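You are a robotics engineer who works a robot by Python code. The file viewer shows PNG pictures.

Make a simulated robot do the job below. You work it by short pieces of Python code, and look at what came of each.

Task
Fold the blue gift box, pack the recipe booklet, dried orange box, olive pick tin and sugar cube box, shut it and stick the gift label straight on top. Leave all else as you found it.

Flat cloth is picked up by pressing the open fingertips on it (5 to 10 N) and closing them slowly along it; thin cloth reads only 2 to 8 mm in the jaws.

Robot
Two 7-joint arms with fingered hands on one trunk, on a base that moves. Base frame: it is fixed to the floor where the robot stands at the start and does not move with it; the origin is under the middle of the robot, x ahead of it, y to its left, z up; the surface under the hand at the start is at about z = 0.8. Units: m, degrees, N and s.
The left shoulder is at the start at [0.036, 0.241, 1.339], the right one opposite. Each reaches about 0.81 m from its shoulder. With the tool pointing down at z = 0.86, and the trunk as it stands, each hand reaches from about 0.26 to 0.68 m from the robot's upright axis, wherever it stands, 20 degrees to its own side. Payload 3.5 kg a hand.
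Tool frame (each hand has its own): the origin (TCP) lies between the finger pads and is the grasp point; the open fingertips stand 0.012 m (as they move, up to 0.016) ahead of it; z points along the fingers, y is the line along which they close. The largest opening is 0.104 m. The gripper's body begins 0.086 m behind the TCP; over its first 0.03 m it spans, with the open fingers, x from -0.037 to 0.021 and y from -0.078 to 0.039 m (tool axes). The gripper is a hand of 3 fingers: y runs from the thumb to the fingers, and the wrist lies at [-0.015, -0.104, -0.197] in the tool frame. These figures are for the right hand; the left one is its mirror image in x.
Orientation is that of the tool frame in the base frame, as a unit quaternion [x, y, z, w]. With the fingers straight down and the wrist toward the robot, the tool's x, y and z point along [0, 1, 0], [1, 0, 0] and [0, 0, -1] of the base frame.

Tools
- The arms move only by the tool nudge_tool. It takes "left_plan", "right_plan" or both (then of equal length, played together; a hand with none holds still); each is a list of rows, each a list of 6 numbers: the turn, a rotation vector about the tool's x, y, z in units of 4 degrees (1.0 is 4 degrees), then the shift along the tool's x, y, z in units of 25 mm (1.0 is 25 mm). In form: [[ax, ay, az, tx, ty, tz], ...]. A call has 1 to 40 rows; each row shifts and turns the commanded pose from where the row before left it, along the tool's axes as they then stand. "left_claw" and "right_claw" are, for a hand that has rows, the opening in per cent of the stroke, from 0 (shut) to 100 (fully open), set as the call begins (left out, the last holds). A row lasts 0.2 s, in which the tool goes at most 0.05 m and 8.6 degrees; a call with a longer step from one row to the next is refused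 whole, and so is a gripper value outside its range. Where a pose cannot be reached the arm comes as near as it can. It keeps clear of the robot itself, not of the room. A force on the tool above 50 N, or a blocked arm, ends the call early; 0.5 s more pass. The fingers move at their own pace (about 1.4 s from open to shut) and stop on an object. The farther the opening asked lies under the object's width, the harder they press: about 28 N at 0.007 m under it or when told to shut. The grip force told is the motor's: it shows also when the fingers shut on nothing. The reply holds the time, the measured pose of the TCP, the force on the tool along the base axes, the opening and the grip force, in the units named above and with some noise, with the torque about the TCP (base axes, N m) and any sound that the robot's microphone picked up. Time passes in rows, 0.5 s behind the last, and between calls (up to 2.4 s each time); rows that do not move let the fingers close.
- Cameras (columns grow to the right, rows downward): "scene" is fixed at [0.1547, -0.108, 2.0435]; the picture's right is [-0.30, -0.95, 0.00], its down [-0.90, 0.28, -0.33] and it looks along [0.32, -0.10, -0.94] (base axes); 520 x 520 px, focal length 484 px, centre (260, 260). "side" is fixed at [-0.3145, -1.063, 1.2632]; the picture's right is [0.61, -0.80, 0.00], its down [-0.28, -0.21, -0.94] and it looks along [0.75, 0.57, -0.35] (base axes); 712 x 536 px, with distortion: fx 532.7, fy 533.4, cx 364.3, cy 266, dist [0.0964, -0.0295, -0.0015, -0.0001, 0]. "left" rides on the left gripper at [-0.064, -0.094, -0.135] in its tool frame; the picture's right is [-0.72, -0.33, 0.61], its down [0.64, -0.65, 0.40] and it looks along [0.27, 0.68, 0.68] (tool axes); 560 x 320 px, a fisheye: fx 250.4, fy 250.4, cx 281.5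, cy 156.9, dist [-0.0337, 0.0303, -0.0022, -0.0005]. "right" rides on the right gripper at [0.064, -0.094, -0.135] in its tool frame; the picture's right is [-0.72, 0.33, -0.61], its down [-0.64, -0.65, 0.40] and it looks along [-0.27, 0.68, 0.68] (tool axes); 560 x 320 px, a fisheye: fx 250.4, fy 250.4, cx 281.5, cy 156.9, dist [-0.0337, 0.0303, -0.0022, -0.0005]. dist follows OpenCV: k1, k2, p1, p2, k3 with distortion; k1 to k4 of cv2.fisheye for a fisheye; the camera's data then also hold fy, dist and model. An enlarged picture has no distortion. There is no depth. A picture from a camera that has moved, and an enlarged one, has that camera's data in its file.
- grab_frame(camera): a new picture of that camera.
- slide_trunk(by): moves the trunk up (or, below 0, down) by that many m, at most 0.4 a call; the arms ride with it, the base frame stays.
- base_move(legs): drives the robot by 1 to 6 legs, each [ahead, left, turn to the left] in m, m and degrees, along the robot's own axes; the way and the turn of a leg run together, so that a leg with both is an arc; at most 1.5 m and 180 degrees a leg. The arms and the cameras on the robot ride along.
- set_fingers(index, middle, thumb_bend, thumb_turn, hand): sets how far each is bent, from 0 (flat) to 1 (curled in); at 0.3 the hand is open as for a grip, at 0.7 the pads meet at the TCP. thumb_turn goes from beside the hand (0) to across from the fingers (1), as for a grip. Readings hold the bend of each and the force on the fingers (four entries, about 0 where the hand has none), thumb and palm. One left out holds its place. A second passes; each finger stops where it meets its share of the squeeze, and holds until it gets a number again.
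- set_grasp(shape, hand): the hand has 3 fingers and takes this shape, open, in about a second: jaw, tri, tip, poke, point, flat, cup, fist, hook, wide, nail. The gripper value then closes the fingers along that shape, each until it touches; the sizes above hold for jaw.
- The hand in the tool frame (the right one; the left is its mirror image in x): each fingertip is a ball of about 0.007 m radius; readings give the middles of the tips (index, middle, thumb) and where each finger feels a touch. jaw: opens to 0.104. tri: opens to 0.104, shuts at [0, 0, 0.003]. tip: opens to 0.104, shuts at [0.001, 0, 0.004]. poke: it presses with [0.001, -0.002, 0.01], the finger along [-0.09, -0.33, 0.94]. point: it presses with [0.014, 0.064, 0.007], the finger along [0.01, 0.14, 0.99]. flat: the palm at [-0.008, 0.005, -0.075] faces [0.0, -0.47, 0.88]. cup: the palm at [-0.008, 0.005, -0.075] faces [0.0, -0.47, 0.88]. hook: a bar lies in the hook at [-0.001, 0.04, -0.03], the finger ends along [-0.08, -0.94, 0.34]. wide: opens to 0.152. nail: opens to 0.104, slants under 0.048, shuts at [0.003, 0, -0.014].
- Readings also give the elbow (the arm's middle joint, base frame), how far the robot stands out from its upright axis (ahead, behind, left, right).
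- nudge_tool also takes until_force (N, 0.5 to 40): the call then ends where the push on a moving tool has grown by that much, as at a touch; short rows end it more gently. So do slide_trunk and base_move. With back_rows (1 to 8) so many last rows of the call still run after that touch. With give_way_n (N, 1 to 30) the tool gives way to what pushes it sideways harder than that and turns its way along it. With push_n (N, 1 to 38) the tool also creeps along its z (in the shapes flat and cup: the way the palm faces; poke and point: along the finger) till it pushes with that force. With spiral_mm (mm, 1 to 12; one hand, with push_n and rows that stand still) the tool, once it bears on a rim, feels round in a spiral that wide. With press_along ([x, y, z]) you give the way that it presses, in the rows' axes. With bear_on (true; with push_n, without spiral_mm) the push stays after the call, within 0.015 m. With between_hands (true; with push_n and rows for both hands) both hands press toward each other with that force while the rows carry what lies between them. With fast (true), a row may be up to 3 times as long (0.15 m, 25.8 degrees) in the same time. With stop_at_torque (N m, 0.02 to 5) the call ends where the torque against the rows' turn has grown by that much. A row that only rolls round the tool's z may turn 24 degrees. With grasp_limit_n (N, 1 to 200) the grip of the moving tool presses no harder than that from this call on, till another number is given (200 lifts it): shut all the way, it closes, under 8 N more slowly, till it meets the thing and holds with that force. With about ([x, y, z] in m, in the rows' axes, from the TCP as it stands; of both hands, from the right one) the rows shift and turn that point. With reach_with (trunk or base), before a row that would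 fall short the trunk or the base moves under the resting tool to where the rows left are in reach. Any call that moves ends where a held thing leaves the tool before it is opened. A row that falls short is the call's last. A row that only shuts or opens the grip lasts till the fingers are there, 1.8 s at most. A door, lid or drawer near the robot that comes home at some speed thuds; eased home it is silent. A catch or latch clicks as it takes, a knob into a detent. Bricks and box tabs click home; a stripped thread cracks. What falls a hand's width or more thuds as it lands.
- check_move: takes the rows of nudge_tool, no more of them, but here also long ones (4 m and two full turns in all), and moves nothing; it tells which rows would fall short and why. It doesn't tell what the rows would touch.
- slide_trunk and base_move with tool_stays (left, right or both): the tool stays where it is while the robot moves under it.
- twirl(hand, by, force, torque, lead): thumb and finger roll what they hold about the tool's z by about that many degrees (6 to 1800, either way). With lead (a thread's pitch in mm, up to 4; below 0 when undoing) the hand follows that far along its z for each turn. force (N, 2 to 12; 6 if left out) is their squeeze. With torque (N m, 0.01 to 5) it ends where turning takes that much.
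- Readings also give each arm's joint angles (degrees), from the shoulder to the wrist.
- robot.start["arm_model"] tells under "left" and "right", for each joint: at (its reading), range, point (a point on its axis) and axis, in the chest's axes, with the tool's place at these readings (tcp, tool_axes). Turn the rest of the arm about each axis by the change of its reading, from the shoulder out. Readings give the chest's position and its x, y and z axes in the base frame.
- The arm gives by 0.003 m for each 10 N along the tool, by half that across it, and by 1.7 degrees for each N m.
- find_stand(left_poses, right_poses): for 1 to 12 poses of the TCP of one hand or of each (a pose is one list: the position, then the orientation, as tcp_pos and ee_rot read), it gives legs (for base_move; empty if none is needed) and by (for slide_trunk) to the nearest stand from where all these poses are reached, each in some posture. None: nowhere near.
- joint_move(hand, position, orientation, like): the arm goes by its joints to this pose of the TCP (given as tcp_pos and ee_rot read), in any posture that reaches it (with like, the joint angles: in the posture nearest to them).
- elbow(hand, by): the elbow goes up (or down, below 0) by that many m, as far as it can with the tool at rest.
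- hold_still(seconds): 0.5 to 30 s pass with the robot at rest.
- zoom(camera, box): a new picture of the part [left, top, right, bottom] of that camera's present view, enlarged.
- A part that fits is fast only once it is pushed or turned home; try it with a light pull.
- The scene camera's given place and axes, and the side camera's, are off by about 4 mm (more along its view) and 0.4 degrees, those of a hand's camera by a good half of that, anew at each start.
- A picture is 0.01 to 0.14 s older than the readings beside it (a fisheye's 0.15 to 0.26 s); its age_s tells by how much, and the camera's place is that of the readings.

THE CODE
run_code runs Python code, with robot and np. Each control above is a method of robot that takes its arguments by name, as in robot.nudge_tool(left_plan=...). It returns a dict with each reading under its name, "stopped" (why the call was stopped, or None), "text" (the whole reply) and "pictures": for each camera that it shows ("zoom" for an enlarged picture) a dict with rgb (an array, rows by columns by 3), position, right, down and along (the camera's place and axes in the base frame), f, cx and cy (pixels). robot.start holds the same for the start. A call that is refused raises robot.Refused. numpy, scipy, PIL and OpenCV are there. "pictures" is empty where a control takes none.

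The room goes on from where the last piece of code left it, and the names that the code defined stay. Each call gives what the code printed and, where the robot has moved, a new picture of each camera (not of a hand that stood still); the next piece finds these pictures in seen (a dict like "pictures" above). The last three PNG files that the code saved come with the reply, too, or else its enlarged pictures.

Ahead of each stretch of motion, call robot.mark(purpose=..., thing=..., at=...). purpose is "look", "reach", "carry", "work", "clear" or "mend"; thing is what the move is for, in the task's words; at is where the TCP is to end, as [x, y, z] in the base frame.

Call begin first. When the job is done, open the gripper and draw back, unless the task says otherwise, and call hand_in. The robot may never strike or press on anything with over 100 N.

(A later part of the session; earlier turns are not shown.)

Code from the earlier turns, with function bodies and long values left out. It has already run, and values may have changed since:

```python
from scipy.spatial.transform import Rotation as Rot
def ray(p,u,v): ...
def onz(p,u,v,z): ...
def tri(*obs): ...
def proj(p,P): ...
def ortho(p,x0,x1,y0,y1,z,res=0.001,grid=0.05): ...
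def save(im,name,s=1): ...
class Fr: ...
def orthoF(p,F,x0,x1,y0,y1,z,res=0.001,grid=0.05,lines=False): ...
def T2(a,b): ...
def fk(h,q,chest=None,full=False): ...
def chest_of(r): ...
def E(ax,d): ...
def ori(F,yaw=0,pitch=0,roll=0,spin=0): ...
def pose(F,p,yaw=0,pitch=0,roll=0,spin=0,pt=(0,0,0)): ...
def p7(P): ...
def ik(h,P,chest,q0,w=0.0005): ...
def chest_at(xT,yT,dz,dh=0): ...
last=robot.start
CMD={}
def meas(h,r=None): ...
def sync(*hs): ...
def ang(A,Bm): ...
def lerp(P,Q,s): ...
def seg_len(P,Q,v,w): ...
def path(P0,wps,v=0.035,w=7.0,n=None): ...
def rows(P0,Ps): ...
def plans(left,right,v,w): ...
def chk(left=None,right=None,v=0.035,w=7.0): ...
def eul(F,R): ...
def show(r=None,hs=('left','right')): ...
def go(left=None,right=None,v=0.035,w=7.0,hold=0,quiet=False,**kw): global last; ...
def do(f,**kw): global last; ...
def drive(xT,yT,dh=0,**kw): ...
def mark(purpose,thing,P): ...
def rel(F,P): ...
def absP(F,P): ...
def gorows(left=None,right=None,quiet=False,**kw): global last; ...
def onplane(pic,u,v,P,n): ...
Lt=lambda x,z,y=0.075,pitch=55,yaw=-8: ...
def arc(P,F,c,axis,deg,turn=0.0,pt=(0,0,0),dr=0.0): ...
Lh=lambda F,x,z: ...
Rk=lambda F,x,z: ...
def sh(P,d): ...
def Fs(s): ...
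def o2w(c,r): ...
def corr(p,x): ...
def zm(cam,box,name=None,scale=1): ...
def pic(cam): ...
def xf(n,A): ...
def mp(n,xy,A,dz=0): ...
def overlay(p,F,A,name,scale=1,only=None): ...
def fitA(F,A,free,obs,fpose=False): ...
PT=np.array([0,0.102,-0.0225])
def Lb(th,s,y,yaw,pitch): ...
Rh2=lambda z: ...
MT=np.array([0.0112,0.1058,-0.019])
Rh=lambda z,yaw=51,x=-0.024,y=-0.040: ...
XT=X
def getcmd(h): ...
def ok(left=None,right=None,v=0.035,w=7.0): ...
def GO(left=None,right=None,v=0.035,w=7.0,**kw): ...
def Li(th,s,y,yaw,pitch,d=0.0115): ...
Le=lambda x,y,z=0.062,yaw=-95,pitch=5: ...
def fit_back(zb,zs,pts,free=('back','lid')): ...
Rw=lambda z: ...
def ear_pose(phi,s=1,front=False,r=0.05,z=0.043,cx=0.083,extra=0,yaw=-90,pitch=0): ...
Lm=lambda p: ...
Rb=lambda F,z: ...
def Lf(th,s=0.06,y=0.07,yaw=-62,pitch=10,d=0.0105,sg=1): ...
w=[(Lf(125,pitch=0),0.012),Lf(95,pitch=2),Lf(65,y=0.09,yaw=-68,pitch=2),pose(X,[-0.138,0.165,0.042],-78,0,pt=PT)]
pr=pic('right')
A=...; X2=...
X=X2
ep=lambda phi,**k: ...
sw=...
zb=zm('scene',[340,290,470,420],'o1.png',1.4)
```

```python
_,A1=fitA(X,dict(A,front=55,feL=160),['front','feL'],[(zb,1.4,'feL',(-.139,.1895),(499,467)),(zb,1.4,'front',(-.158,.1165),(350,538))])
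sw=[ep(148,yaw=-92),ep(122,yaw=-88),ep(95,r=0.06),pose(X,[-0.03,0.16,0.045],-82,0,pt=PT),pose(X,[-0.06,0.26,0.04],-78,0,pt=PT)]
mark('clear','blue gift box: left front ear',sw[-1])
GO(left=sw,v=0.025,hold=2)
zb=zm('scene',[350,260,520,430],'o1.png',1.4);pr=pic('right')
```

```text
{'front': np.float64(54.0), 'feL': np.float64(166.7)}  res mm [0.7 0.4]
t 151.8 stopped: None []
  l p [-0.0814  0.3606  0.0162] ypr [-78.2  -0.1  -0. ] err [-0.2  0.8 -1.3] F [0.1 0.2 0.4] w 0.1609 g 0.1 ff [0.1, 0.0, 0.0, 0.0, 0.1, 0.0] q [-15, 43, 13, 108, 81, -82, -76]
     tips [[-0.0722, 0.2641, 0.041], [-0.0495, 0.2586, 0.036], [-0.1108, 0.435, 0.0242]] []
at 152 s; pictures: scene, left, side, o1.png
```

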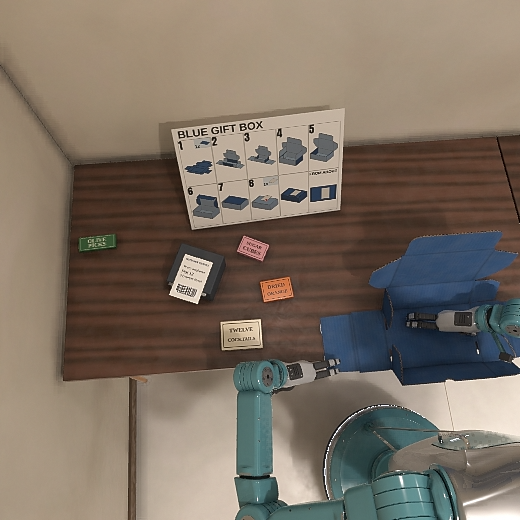

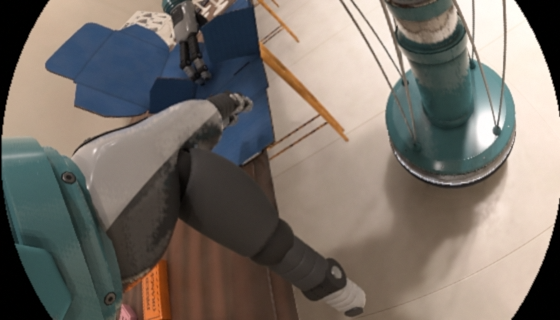

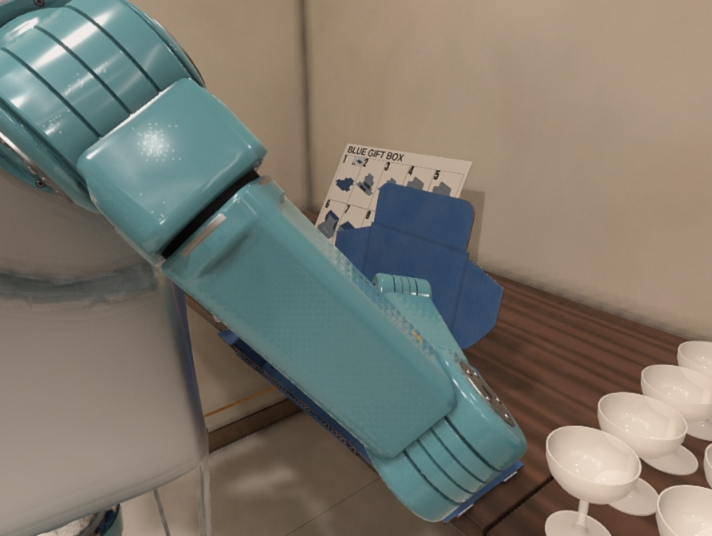

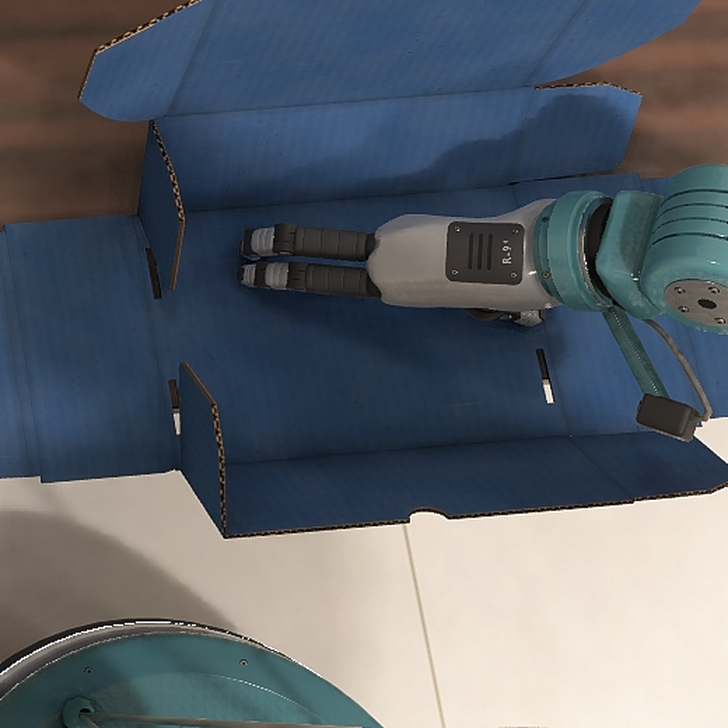

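```python
_,A=fitA(X,dict(A,front=55,feL=90),['front','feL'],[(zb,1.4,'feL',(-.139,.1895),(214,403)),(zb,1.4,'feL',(-.081,.1895),(185,363)),(zb,1.4,'front',(-.158,.1165),(222,536))])
MTR=MT*[-1,1,1]
Rhd=lambda y,z:pose(X,[0.008,y,z],88,-3.5,pt=MTR)
L0=[pose(X,[-0.075,0.31,0.02],-75,0,pt=MT),pose(X,[-0.072,0.315,-0.028],-75,0,pt=MT),pose(X,[-0.058,0.262,-0.026],-75,0,pt=MT)]
def Lp(psi,x,u=0.058,yaw=-80,pitch=0,d=0.0105,sg=1):
    t=np.radians(psi);zc=0.0005+0.005*min(psi,120)/120
    return pose(X,[x,sg*(0.204+u*np.cos(t)+d*np.sin(t)),zc+u*np.sin(t)-d*np.cos(t)],sg*yaw,pitch,pt=MT*[sg,1,1])
sw=[Lp(0,-0.058,yaw=-75),Lp(22,-0.05,yaw=-76),Lp(45,-0.03),Lp(70,-0.01),Lp(95,0.0),Lp(120,0.0)]
print(ok(left=L0+sw,right=[Rhd(0.08,0.025),Rhd(0.142,0.012)]))
mark('reach','blue gift box: left side wall',L0[-1])
GO(left=L0,right=[(sh(CMD['right'],[0,0,0.025]),0.015),Rhd(0.075,0.034)],v=0.025)
do(robot.set_fingers,index=0,middle=0,hand='right')
GO(right=[Rhd(0.10,0.019),Rhd(0.142,0.016),(Rhd(0.142,0.009),0.004)],v=0.02)
c=CMD['right'];gorows(right=[c]*5,push_n=20,bear_on=True);CMD['right']=getcmd('right')
zb=zm('scene',[320,280,450,410],'o1.png',1.4)
```

```text
{'front': np.float64(54.9), 'feL': np.float64(90.2)}  res mm [0.8 2.4 1.4]
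True
t 154.4 stopped: None []
  l p [-0.0968  0.36   -0.0453] ypr [-74.9  -0.   -0.3] err [-0.6 -1.3 -0.3] F [-1.1 -0.2  0.1] w 0.1609 g 0.1 ff [0.0, 0.1, 0.1, 0.0, 0.1, 0.1] q [-16, 38, 11, 101, 76, -76, -83]
     tips [[-0.0819, 0.2643, -0.0202], [-0.0581, 0.2601, -0.0257], [-0.1304, 0.4327, -0.0374]] []
  r p [-0.007  -0.0316  0.0213] ypr [88.4 -3.5 -0.1] err [-0.1 -0.3 -0.2] F [-0.9 -0.7  0. ] w 0.1517 g 0.0 ff [0.0, 0.1, 0.1, 0.0, 0.0, 0.1] q [45, 30, -66, 102, 64, -63, -31]
     tips [[-0.0102, 0.0528, 0.0305], [0.0062, 0.0518, 0.0281], [-0.0095, -0.1135, 0.0408]] []
t 157.4 stopped: None []
  r p [-0.0074  0.0371 -0.0038] ypr [88.2 -3.3 -0.2] err [-0.5  1.4 -0.3] F [-0.  -0.3  0.1] w 0.1653 g 0.8 ff [0.1, 0.5, 0.0, 0.1, 0.1, 0.0] q [45, 18, -70, 92, 58, -61, -29]
     tips [[-0.0156, 0.1352, 0.0159], [0.0071, 0.1446, 0.0108], [-0.0101, -0.0447, 0.0155]] [('right_touch', [None, [-0.0111, 0.1078, -0.014], None])]
t 158.8 stopped: None []
  r p [-0.0066  0.0388 -0.0108] ypr [88.1 -1.9 -0.6] err [0. 0. 0.] F [-1.6 -1.8 19. ] w 0.1662 g 9.8 ff [0.1, 11.4, 0.0, 0.0, 8.1, 0.0] q [44, 18, -69, 90, 58, -59, -31]
     tips [[-0.0147, 0.1364, 0.0113], [0.007, 0.1458, 0.0064], [-0.01, -0.0456, 0.0083]] [('right_touch', [None, [-0.0102, 0.1078, -0.0171], [0.0005, -0.0846, -0.0104]])]
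at 159 s; pictures: scene, right, left, side, o1.png
```

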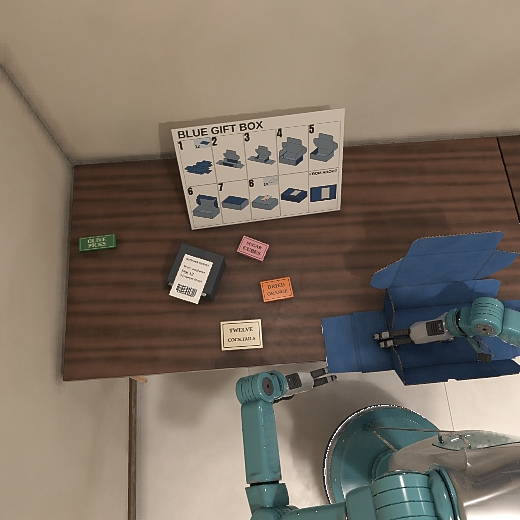

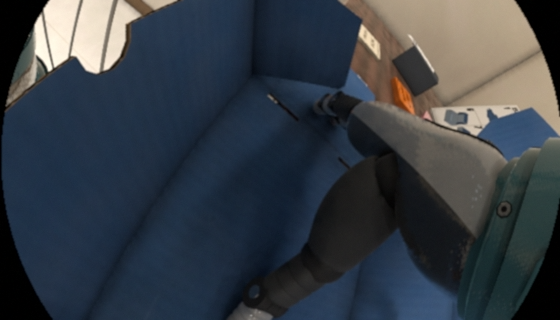

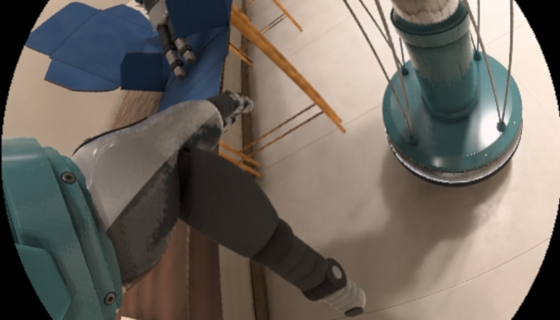

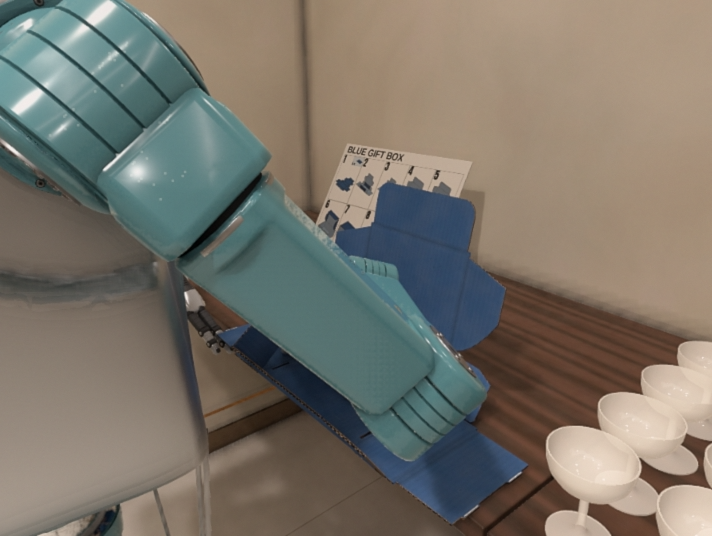

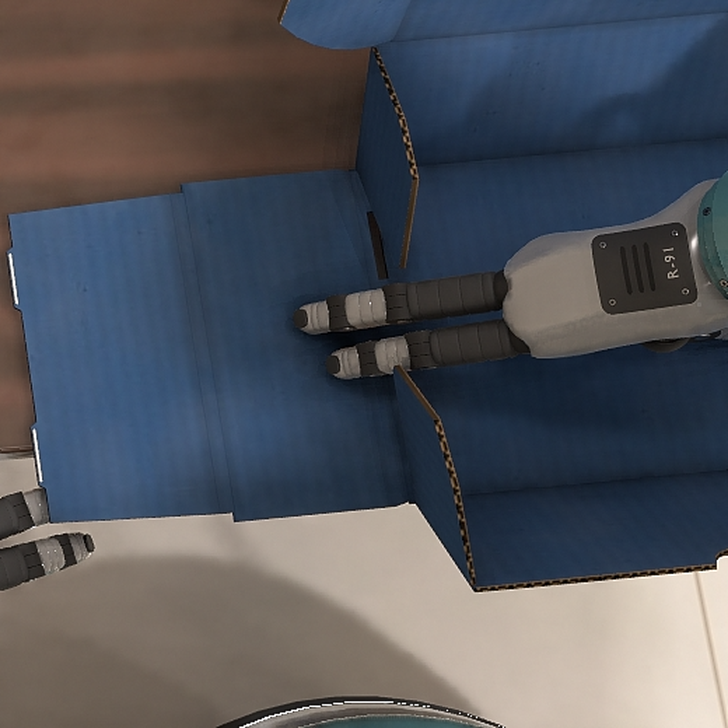

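```python
X2,A=fitA(X,A,['outL'],[(zb,1.4,'inL',(-.072,.2847),(49,520)),(zb,1.4,'inL',(.072,.2847),(9,214)),(zb,1.4,'outL',(-.079,.1995),(234,521)),(zb,1.4,'outL',(.079,.1995),(181,183)),(zb,1.4,'base',(.041,.113),(378,245)),(zb,1.4,'base',(.078,.119),(356,171))],True)
A['outL']=0
mark('work','blue gift box: left side wall',sw[-1])
GO(left=sw,v=0.014,w=4,hold=2)
show(hs=('right',))
zb=zm('scene',[320,280,450,410],'o1.png',1.4);zl=zm('left',[180,20,420,240],'o2.png',1.3)
```

```text
{'outL': np.float64(-2.4)} [-0.3 -5.3  0.2] res mm [1.  0.6 0.6 1.6 0.6 1.3]
t 162.0 stopped: None []
  l p [-0.0301  0.2862  0.0411] ypr [-80.    0.   -0.1] err [-0.7 -0.2 -0.9] F [-1.   1.7 -0.8] w 0.1609 g 1.1 ff [0.0, 1.8, 0.0, 0.1, 0.0, 0.0] q [2, 39, 0, 111, 74, -85, -63]
     tips [[-0.0239, 0.1901, 0.0654], [-0.0017, 0.1887, 0.0546], [-0.0571, 0.3616, 0.0489]] [('left_touch', [None, [0.0068, 0.1093, -0.0117], None])]
t 162.0 stopped: None []
  r p [-0.0067  0.0389 -0.0107] ypr [88.2 -1.8 -0.6] err [ 0.5  3.3 10.6] F [-2.2 -0.9 19. ] w 0.1662 g 9.6 ff [0.1, 11.6, 0.1, 0.0, 7.7, 0.0] q [44, 18, -69, 90, 58, -59, -31]
     tips [[-0.0151, 0.1365, 0.0116], [0.0069, 0.1456, 0.0073], [-0.01, -0.0455, 0.0082]] [('right_touch', [None, [-0.0105, 0.1068, -0.0171], [0.0015, -0.0848, -0.0108]])]
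at 162 s; pictures: scene, left, side, o1.png, o2.png
```

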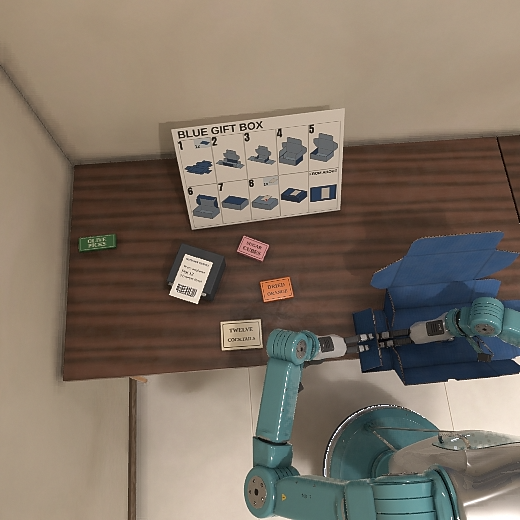

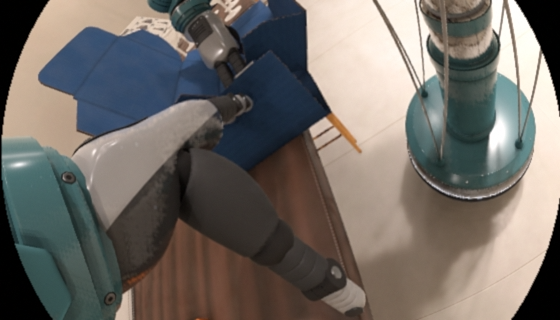

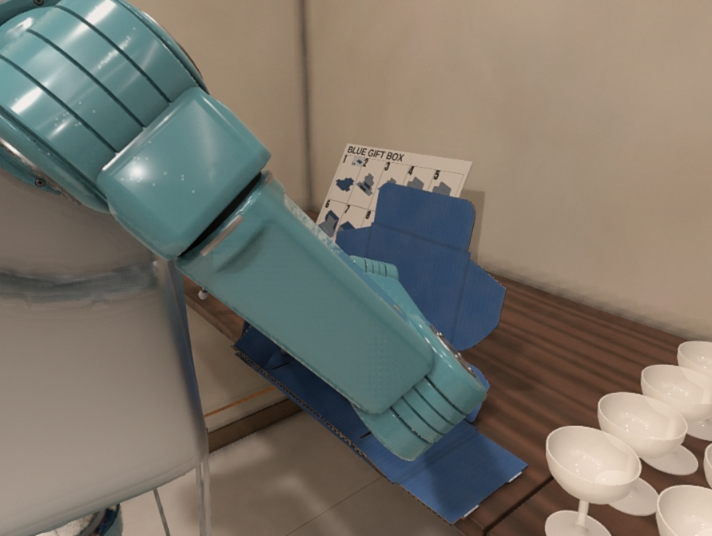

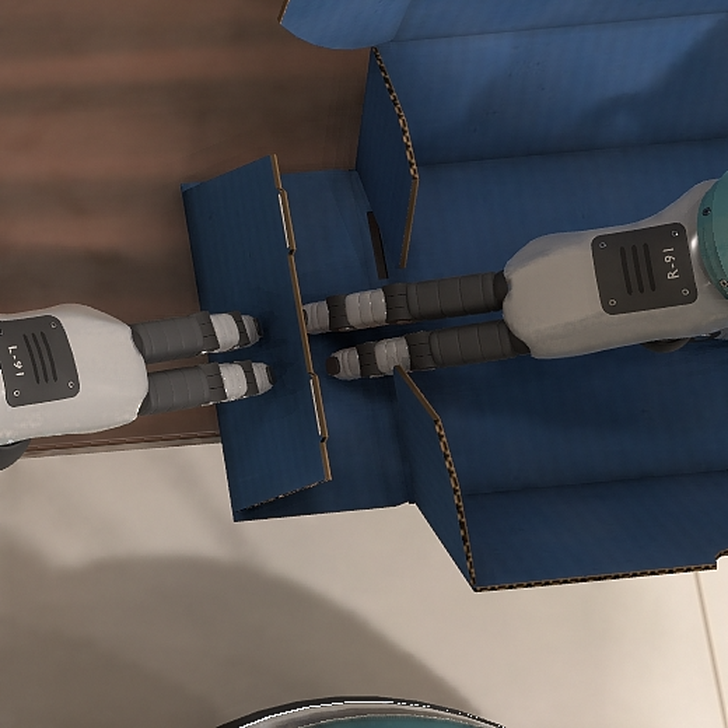

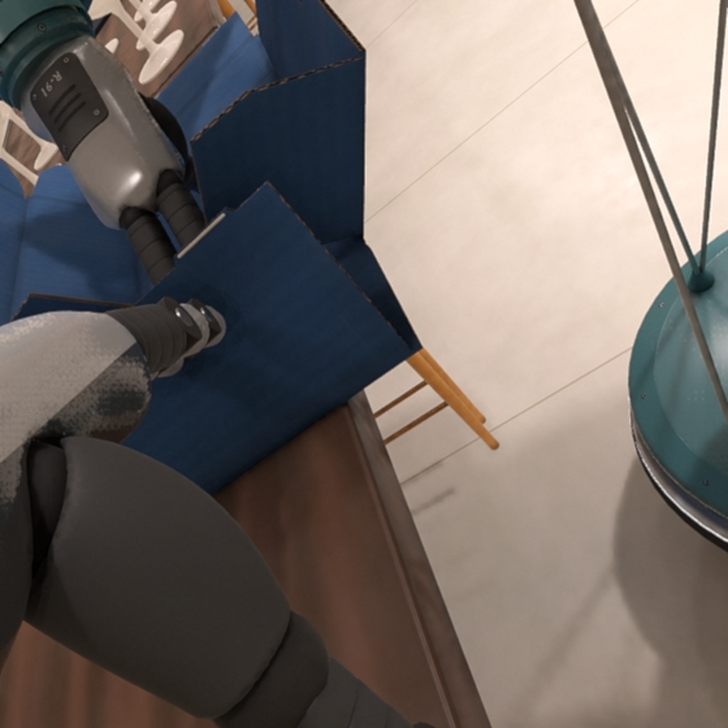

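```python
X=Fr(*X.w([-0.0003,-0.0045,0])[:2],X.deg+0.2);FR=X
GO(left=[Lp(140,0.0,u=0.056),Lp(155,0.0,u=0.054),(Lp(166,0.0,u=0.052,pitch=-2),0.006)],v=0.01,hold=4)
show(hs=('right',))
zl=zm('left',[180,20,420,240],'o2.png',1.3);zr=zm('right',[260,20,420,150],'o3.png',1.3)
```

```text
t 164.7 stopped: None []
  l p [-0.0297  0.2555  0.0173] ypr [-80.1  -0.2   0.5] err [-0.2 -3.5  4.3] F [0.7 1.4 9.6] w 0.1614 g 4.3 ff [0.1, 8.2, 0.0, 0.0, 0.1, 0.1] q [2, 36, -6, 111, 68, -82, -62]
     tips [[-0.0239, 0.1592, 0.0411], [0.0003, 0.1539, 0.0347], [-0.0566, 0.3308, 0.0253]] [('left_touch', [None, [0.0087, 0.1115, -0.0161], None])]
t 164.7 stopped: None []
  r p [-0.0059  0.0429 -0.0108] ypr [87.8 -2.1 -0.4] err [ 0.8  2.8 10.5] F [-1.8 -3.8 21.3] w 0.1662 g 14.5 ff [0.2, 15.6, 0.1, 0.1, 13.1, 0.0] q [44, 18, -69, 90, 58, -59, -31]
     tips [[-0.0135, 0.1407, 0.0109], [0.0096, 0.1522, 0.0082], [-0.0095, -0.0414, 0.0082]] [('right_touch', [None, [-0.0118, 0.1091, -0.0186], [-0.0003, -0.0836, -0.0105]])]
at 165 s; pictures: scene, left, side, o2.png, o3.png
```

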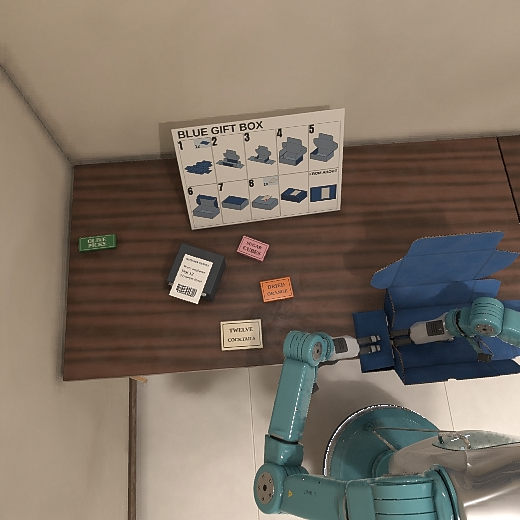

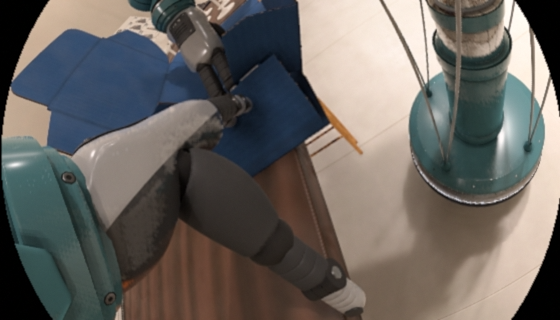

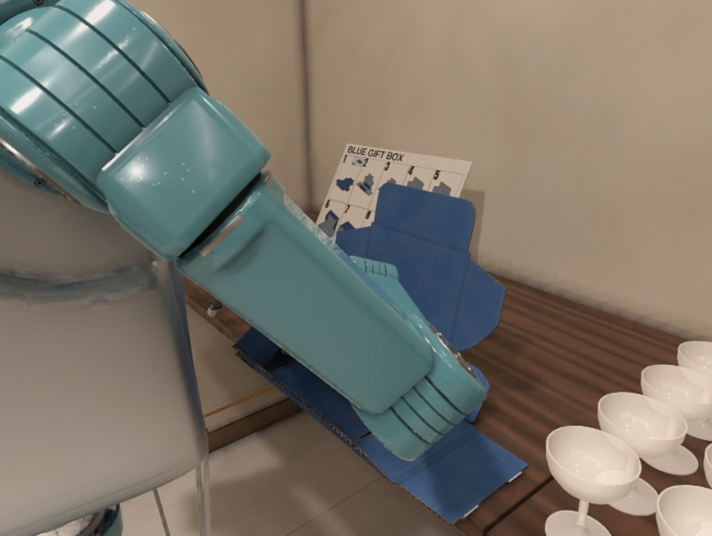

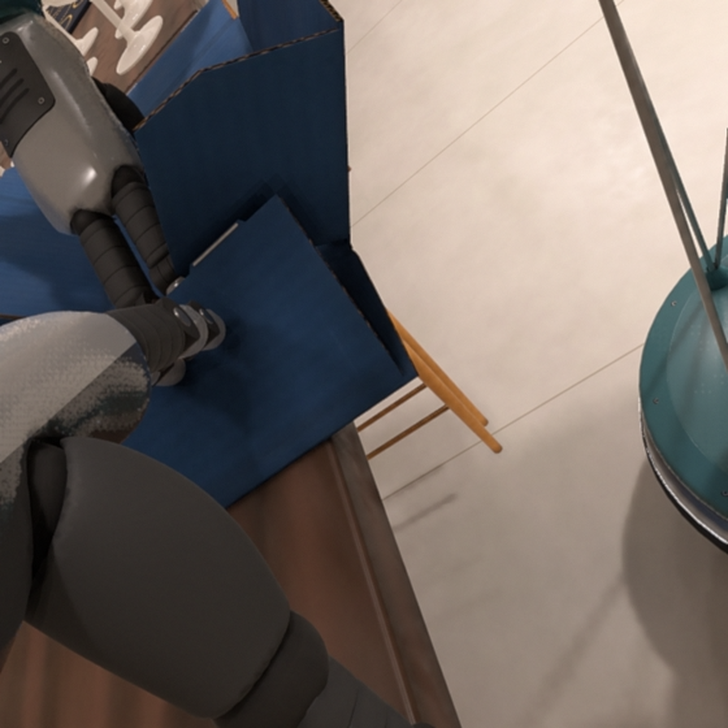

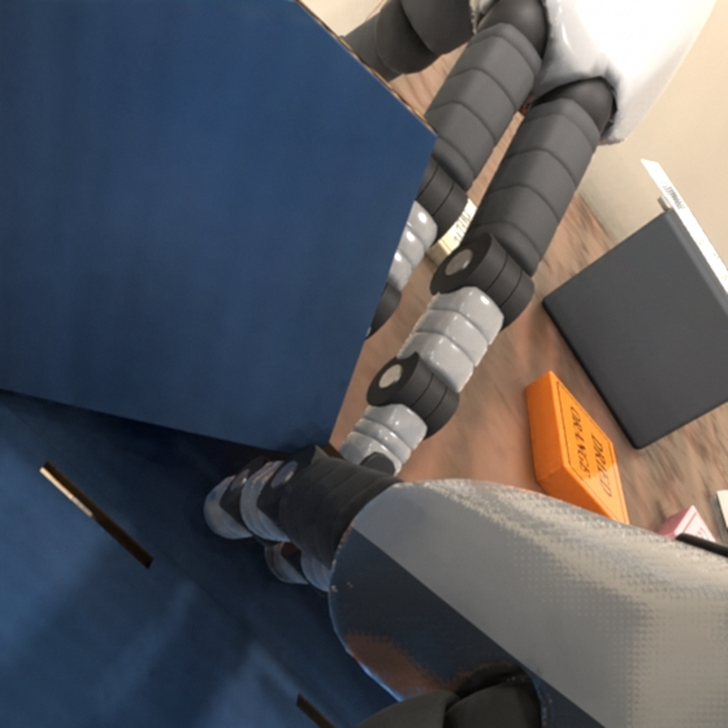

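```python
w=[(Lp(145,0.0),0.01),Lp(115,0.0),Lp(85,0.0),pose(X,[0.02,0.25,0.095],-80,5,pt=MT)]
mark('clear','blue gift box: left side wall',w[-1])
GO(left=w,v=0.02,hold=2)
zb=zm('scene',[320,280,450,410],'o1.png',1.4);zl=zm('left',[220,20,460,240],'o2.png',1.3)
```

```text
t 167.7 stopped: None []
  l p [-0.0108  0.3496  0.0653] ypr [-80.    5.2  -0.1] err [-1.7 -0.6 -1.6] F [-0.4  0.5 -0.1] w 0.1613 g 0.0 ff [0.0, 0.0, 0.1, 0.1, 0.0, 0.0] q [4, 44, 7, 100, 85, -89, -73]
     tips [[-0.005, 0.2561, 0.0981], [0.0174, 0.2486, 0.0943], [-0.0378, 0.4253, 0.066]] []
at 168 s; pictures: scene, left, side, o1.png, o2.png
```

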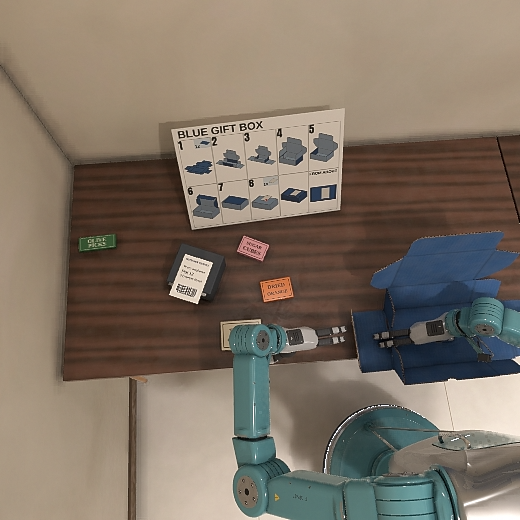

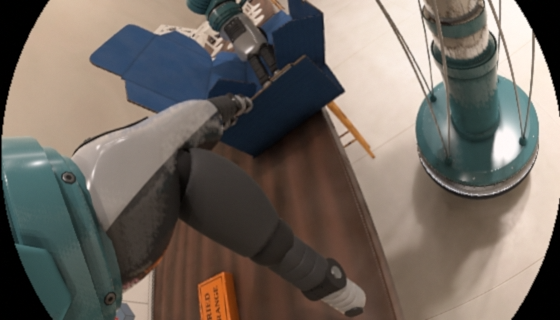

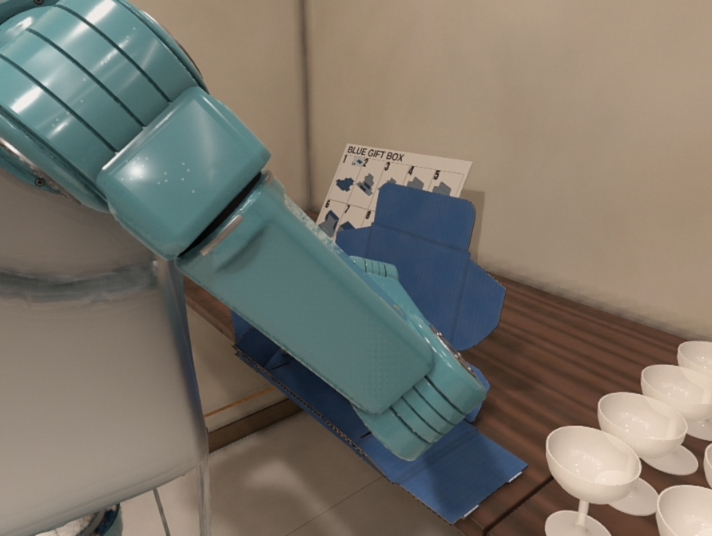

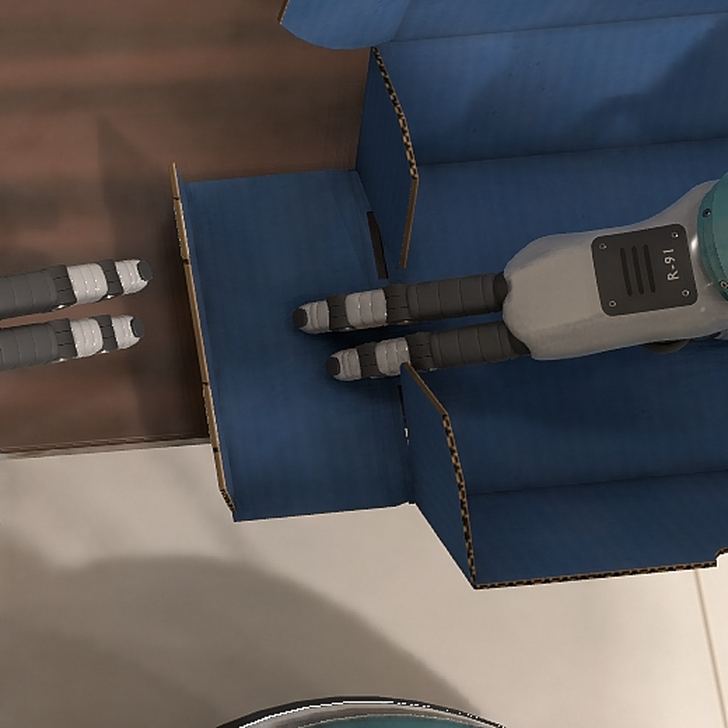

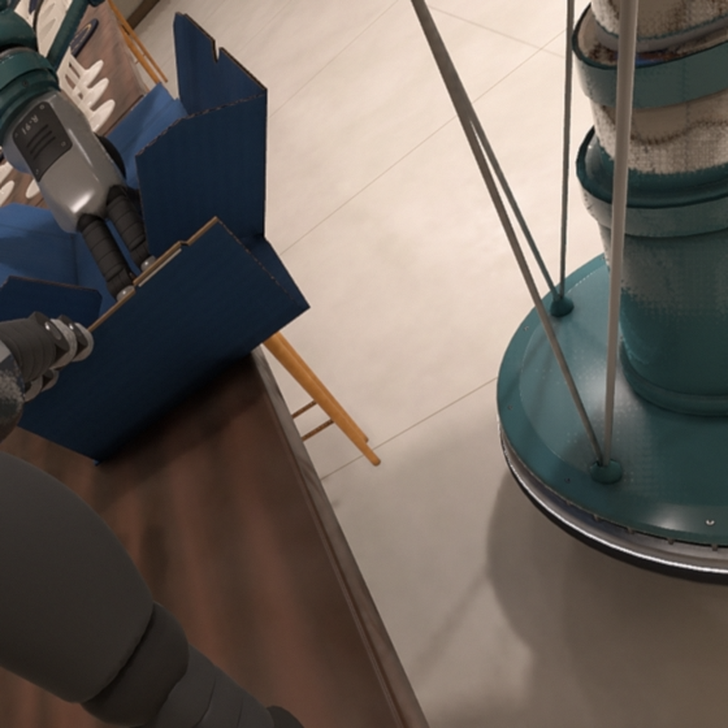

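```python
_,A=fitA(X,dict(A,spL=60,inL=15),['spL','inL'],[(zb,1.4,'inL',(-.072,.2847),(221,488)),(zb,1.4,'inL',(.072,.2847),(174,164)),(zl,1.3,'inL',(-.072,.2847),(217,218))])
print(tri((zb,221/1.4,488/1.4),(zl,217/1.3,218/1.3)),X.l(tri((zb,221/1.4,488/1.4),(zl,217/1.3,218/1.3))[0]))
zm('left',[315,65,365,115],'o1.png',1.3);zm('scene',[345,355,375,385],'o2.png',1.3);zm('side',[222,305,272,365],'o3.png',1)
```

```text
{'spL': np.float64(21.6), 'inL': np.float64(58.2)}  res mm [1.5 2.6 1.3]
(array([ 0.20739282, -0.37652792,  0.88334997]), [0.0003, 0.0003]) [-0.07238733  0.22076246  0.08334997]
at 168 s; pictures: o1.png, o2.png, o3.png
```

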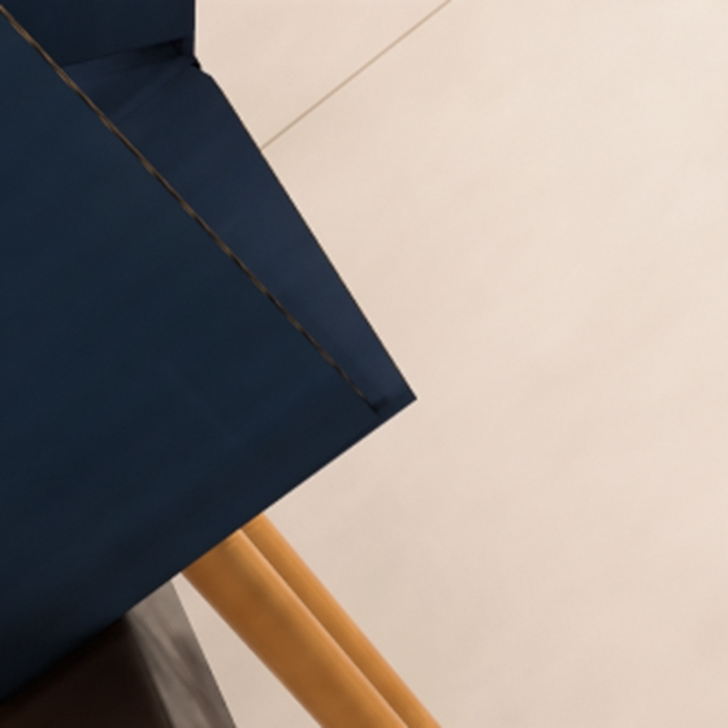

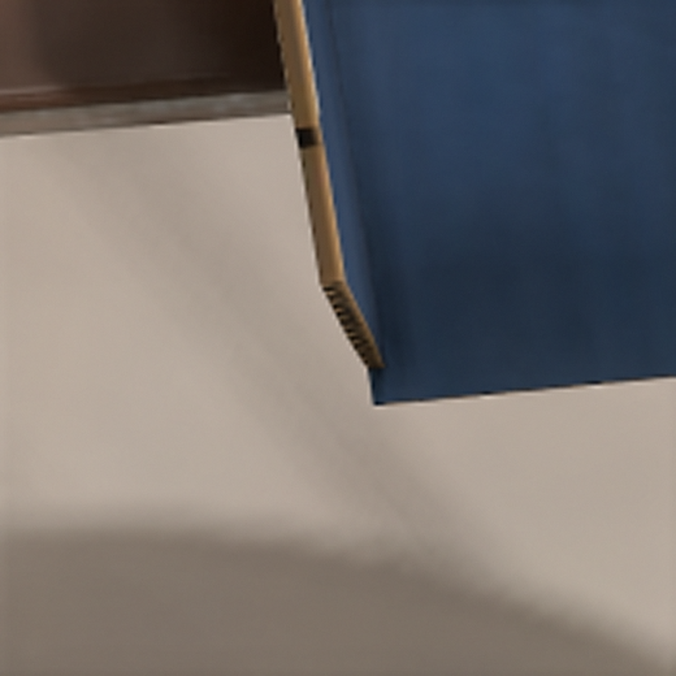

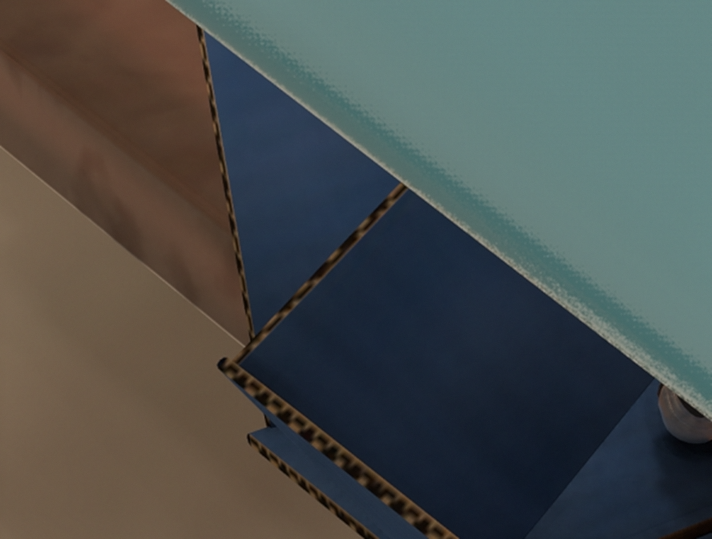

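```python
def flap_pose(A,n='dfL',xy=(0.243,0.156),gam=20,back=0.0,twist=0,F=None):
    F=F or X;s=np.sign(xy[1]);Rm,t=xf(n,A);e1,e2,e3=Rm[:,0],s*Rm[:,1],Rm[:,2]
    g=np.radians(gam);z=-np.cos(g)*e2-np.sin(g)*e1;y=-e3;R=np.array([np.cross(y,z),y,z]).T
    R=Rot.from_rotvec(e1*s*np.radians(twist)).as_matrix()@R
    return F.w(mp(n,xy,A,-0.0015)-R[:,2]*(back+0.003)),F.R@R
A.update(back=55,lid=22,dfL=17)
FRJ=np.array([-0.002,0.059,0.004])
Rwall=lambda z,x=-0.015:pose(X,[x,-0.06,z],8,-18,pt=FRJ)
Lpre=flap_pose(A,back=0.05)
A2=dict(A,back=90,lid=24,dfL=-12)
Lw=[pose(X,[0.06,0.27,0.14],-85,30),Lpre]
Rw=[(Rhd(0.135,0.018),0.01),Rhd(0.085,0.035),pose(X,[-0.02,-0.035,0.06],60,-8),Rwall(0.075,-0.025)]
print(ok(left=Lw+[flap_pose(A),flap_pose(A2,twist=-8)]),ok(right=Rw+[Rwall(0.01)]))
ch=chest_of(last)
for h,P in(('left',Lpre),('left',flap_pose(A)),('left',flap_pose(A2,twist=-8)),('right',Rwall(0.075,-0.025)),('right',Rwall(0.01))):
    q,e,a,pts=ik(h,P,ch,last[h+'_joint angles']);print(h,q.round(0),round(e,3),X.l(P[0]).round(3),eul(X,P[1]),'elbow',X.l(pts[3]).round(2),'wrist',X.l(pts[5]).round(2))
```

```text
True True
left [  9.  14.  10. 114.  53. -68.  49.] 0.0 [0.122 0.202 0.172] [ 17.5 -13.  -65.9] elbow [-0.27  0.34  0.15] wrist [-0.02  0.35  0.26]
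left [ 10.   5.   7. 112.  45. -67.  46.] 0.0 [0.132 0.157 0.153] [ 17.5 -13.  -65.9] elbow [-0.27  0.29  0.14] wrist [-0.01  0.31  0.24]
left [  9.  21.   4. 100.  97. -69. -16.] 0.0 [0.056 0.157 0.164] [-21.6  21.9 -61.6] elbow [-0.27  0.37  0.16] wrist [0.   0.37 0.2 ]
right [  36.   25.  -60.  134.   25. -112.   64.] 0.0 [-0.08  -0.066  0.097] [  8. -18.  -0.] elbow [-0.18 -0.33  0.2 ] wrist [-0.12 -0.09  0.32]
right [  25.   24.  -57.  124.   15. -101.   54.] 0.0 [-0.07  -0.066  0.032] [  8. -18.  -0.] elbow [-0.22 -0.33  0.17] wrist [-0.11 -0.09  0.25]
at 168 s; pictures: scene, side
```

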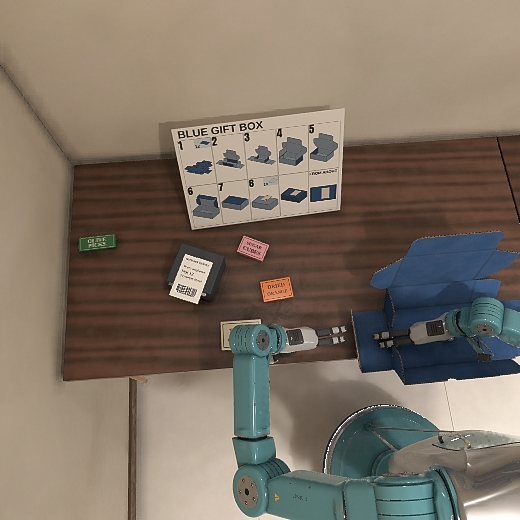

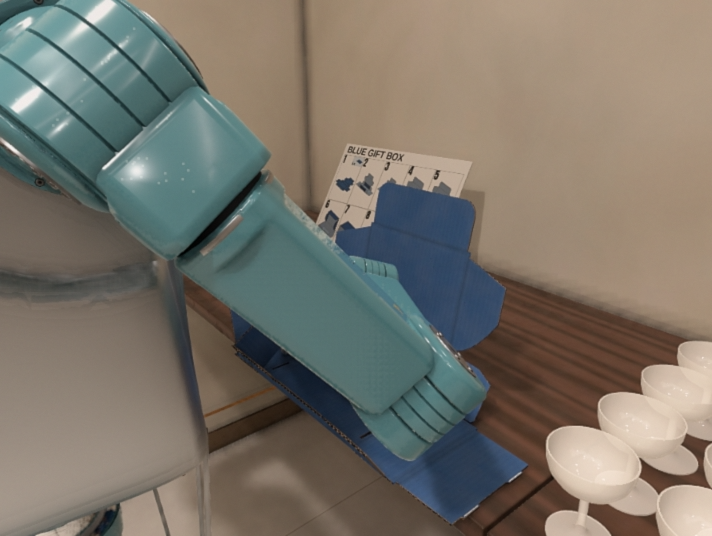

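```python
import inspect
p=zm('scene',[320,230,520,430],'s1.png')
p2=pic('scene'); save(p2['rgb'],'s2.png',2)
p3=pic('side'); save(p3['rgb'],'s3.png',1)
show()
print(A)
print(X.__dict__)
```

```text
t 167.7 stopped: None []
  l p [-0.0108  0.3496  0.0653] ypr [-80.    5.2  -0.1] err [-1.7 -0.6 -1.6] F [-0.4  0.5 -0.1] w 0.1613 g 0.0 ff [0.0, 0.0, 0.1, 0.1, 0.0, 0.0] q [4, 44, 7, 100, 85, -89, -73]
     tips [[-0.005, 0.2561, 0.0981], [0.0174, 0.2486, 0.0943], [-0.0378, 0.4253, 0.066]] []
  r p [-0.006   0.0438 -0.0108] ypr [88.1 -1.8 -0.7] err [ 0.7  3.7 10.5] F [-2.9 -1.3 21.2] w 0.1663 g 10.6 ff [0.0, 11.8, 0.0, 0.0, 8.7, 0.0] q [44, 18, -69, 90, 58, -58, -31]
     tips [[-0.0137, 0.1409, 0.0116], [0.0083, 0.1515, 0.0072], [-0.0092, -0.0406, 0.0076]] [('right_touch', [None, [-0.0103, 0.1082, -0.0172], [0.0007, -0.0845, -0.0112]])]
{'rock': np.float64(-0.6285782255975567), 'back': 55, 'lid': 22, 'dfL': 17, 'beL': np.float64(90.19430064750122), 'beR': np.float64(-3.8473786320116026), 'front': np.float64(54.93169956711022), 'feL': np.float64(90.17964546339012), 'outL': 0, 'spL': np.float64(21.583188320812845), 'inL': np.float64(58.22963643463022)}
{'o': array([ 0.22785645, -0.60795227,  0.8       ]), 'deg': np.float64(-13.10094003718486), 'R': array([[ 0.97397225,  0.22666729,  0.        ],
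       [-0.22666729,  0.97397225, -0.        ],
       [-0.        ,  0.        ,  1.        ]])}
at 168 s; pictures: s1.png, s2.png, s3.png
```

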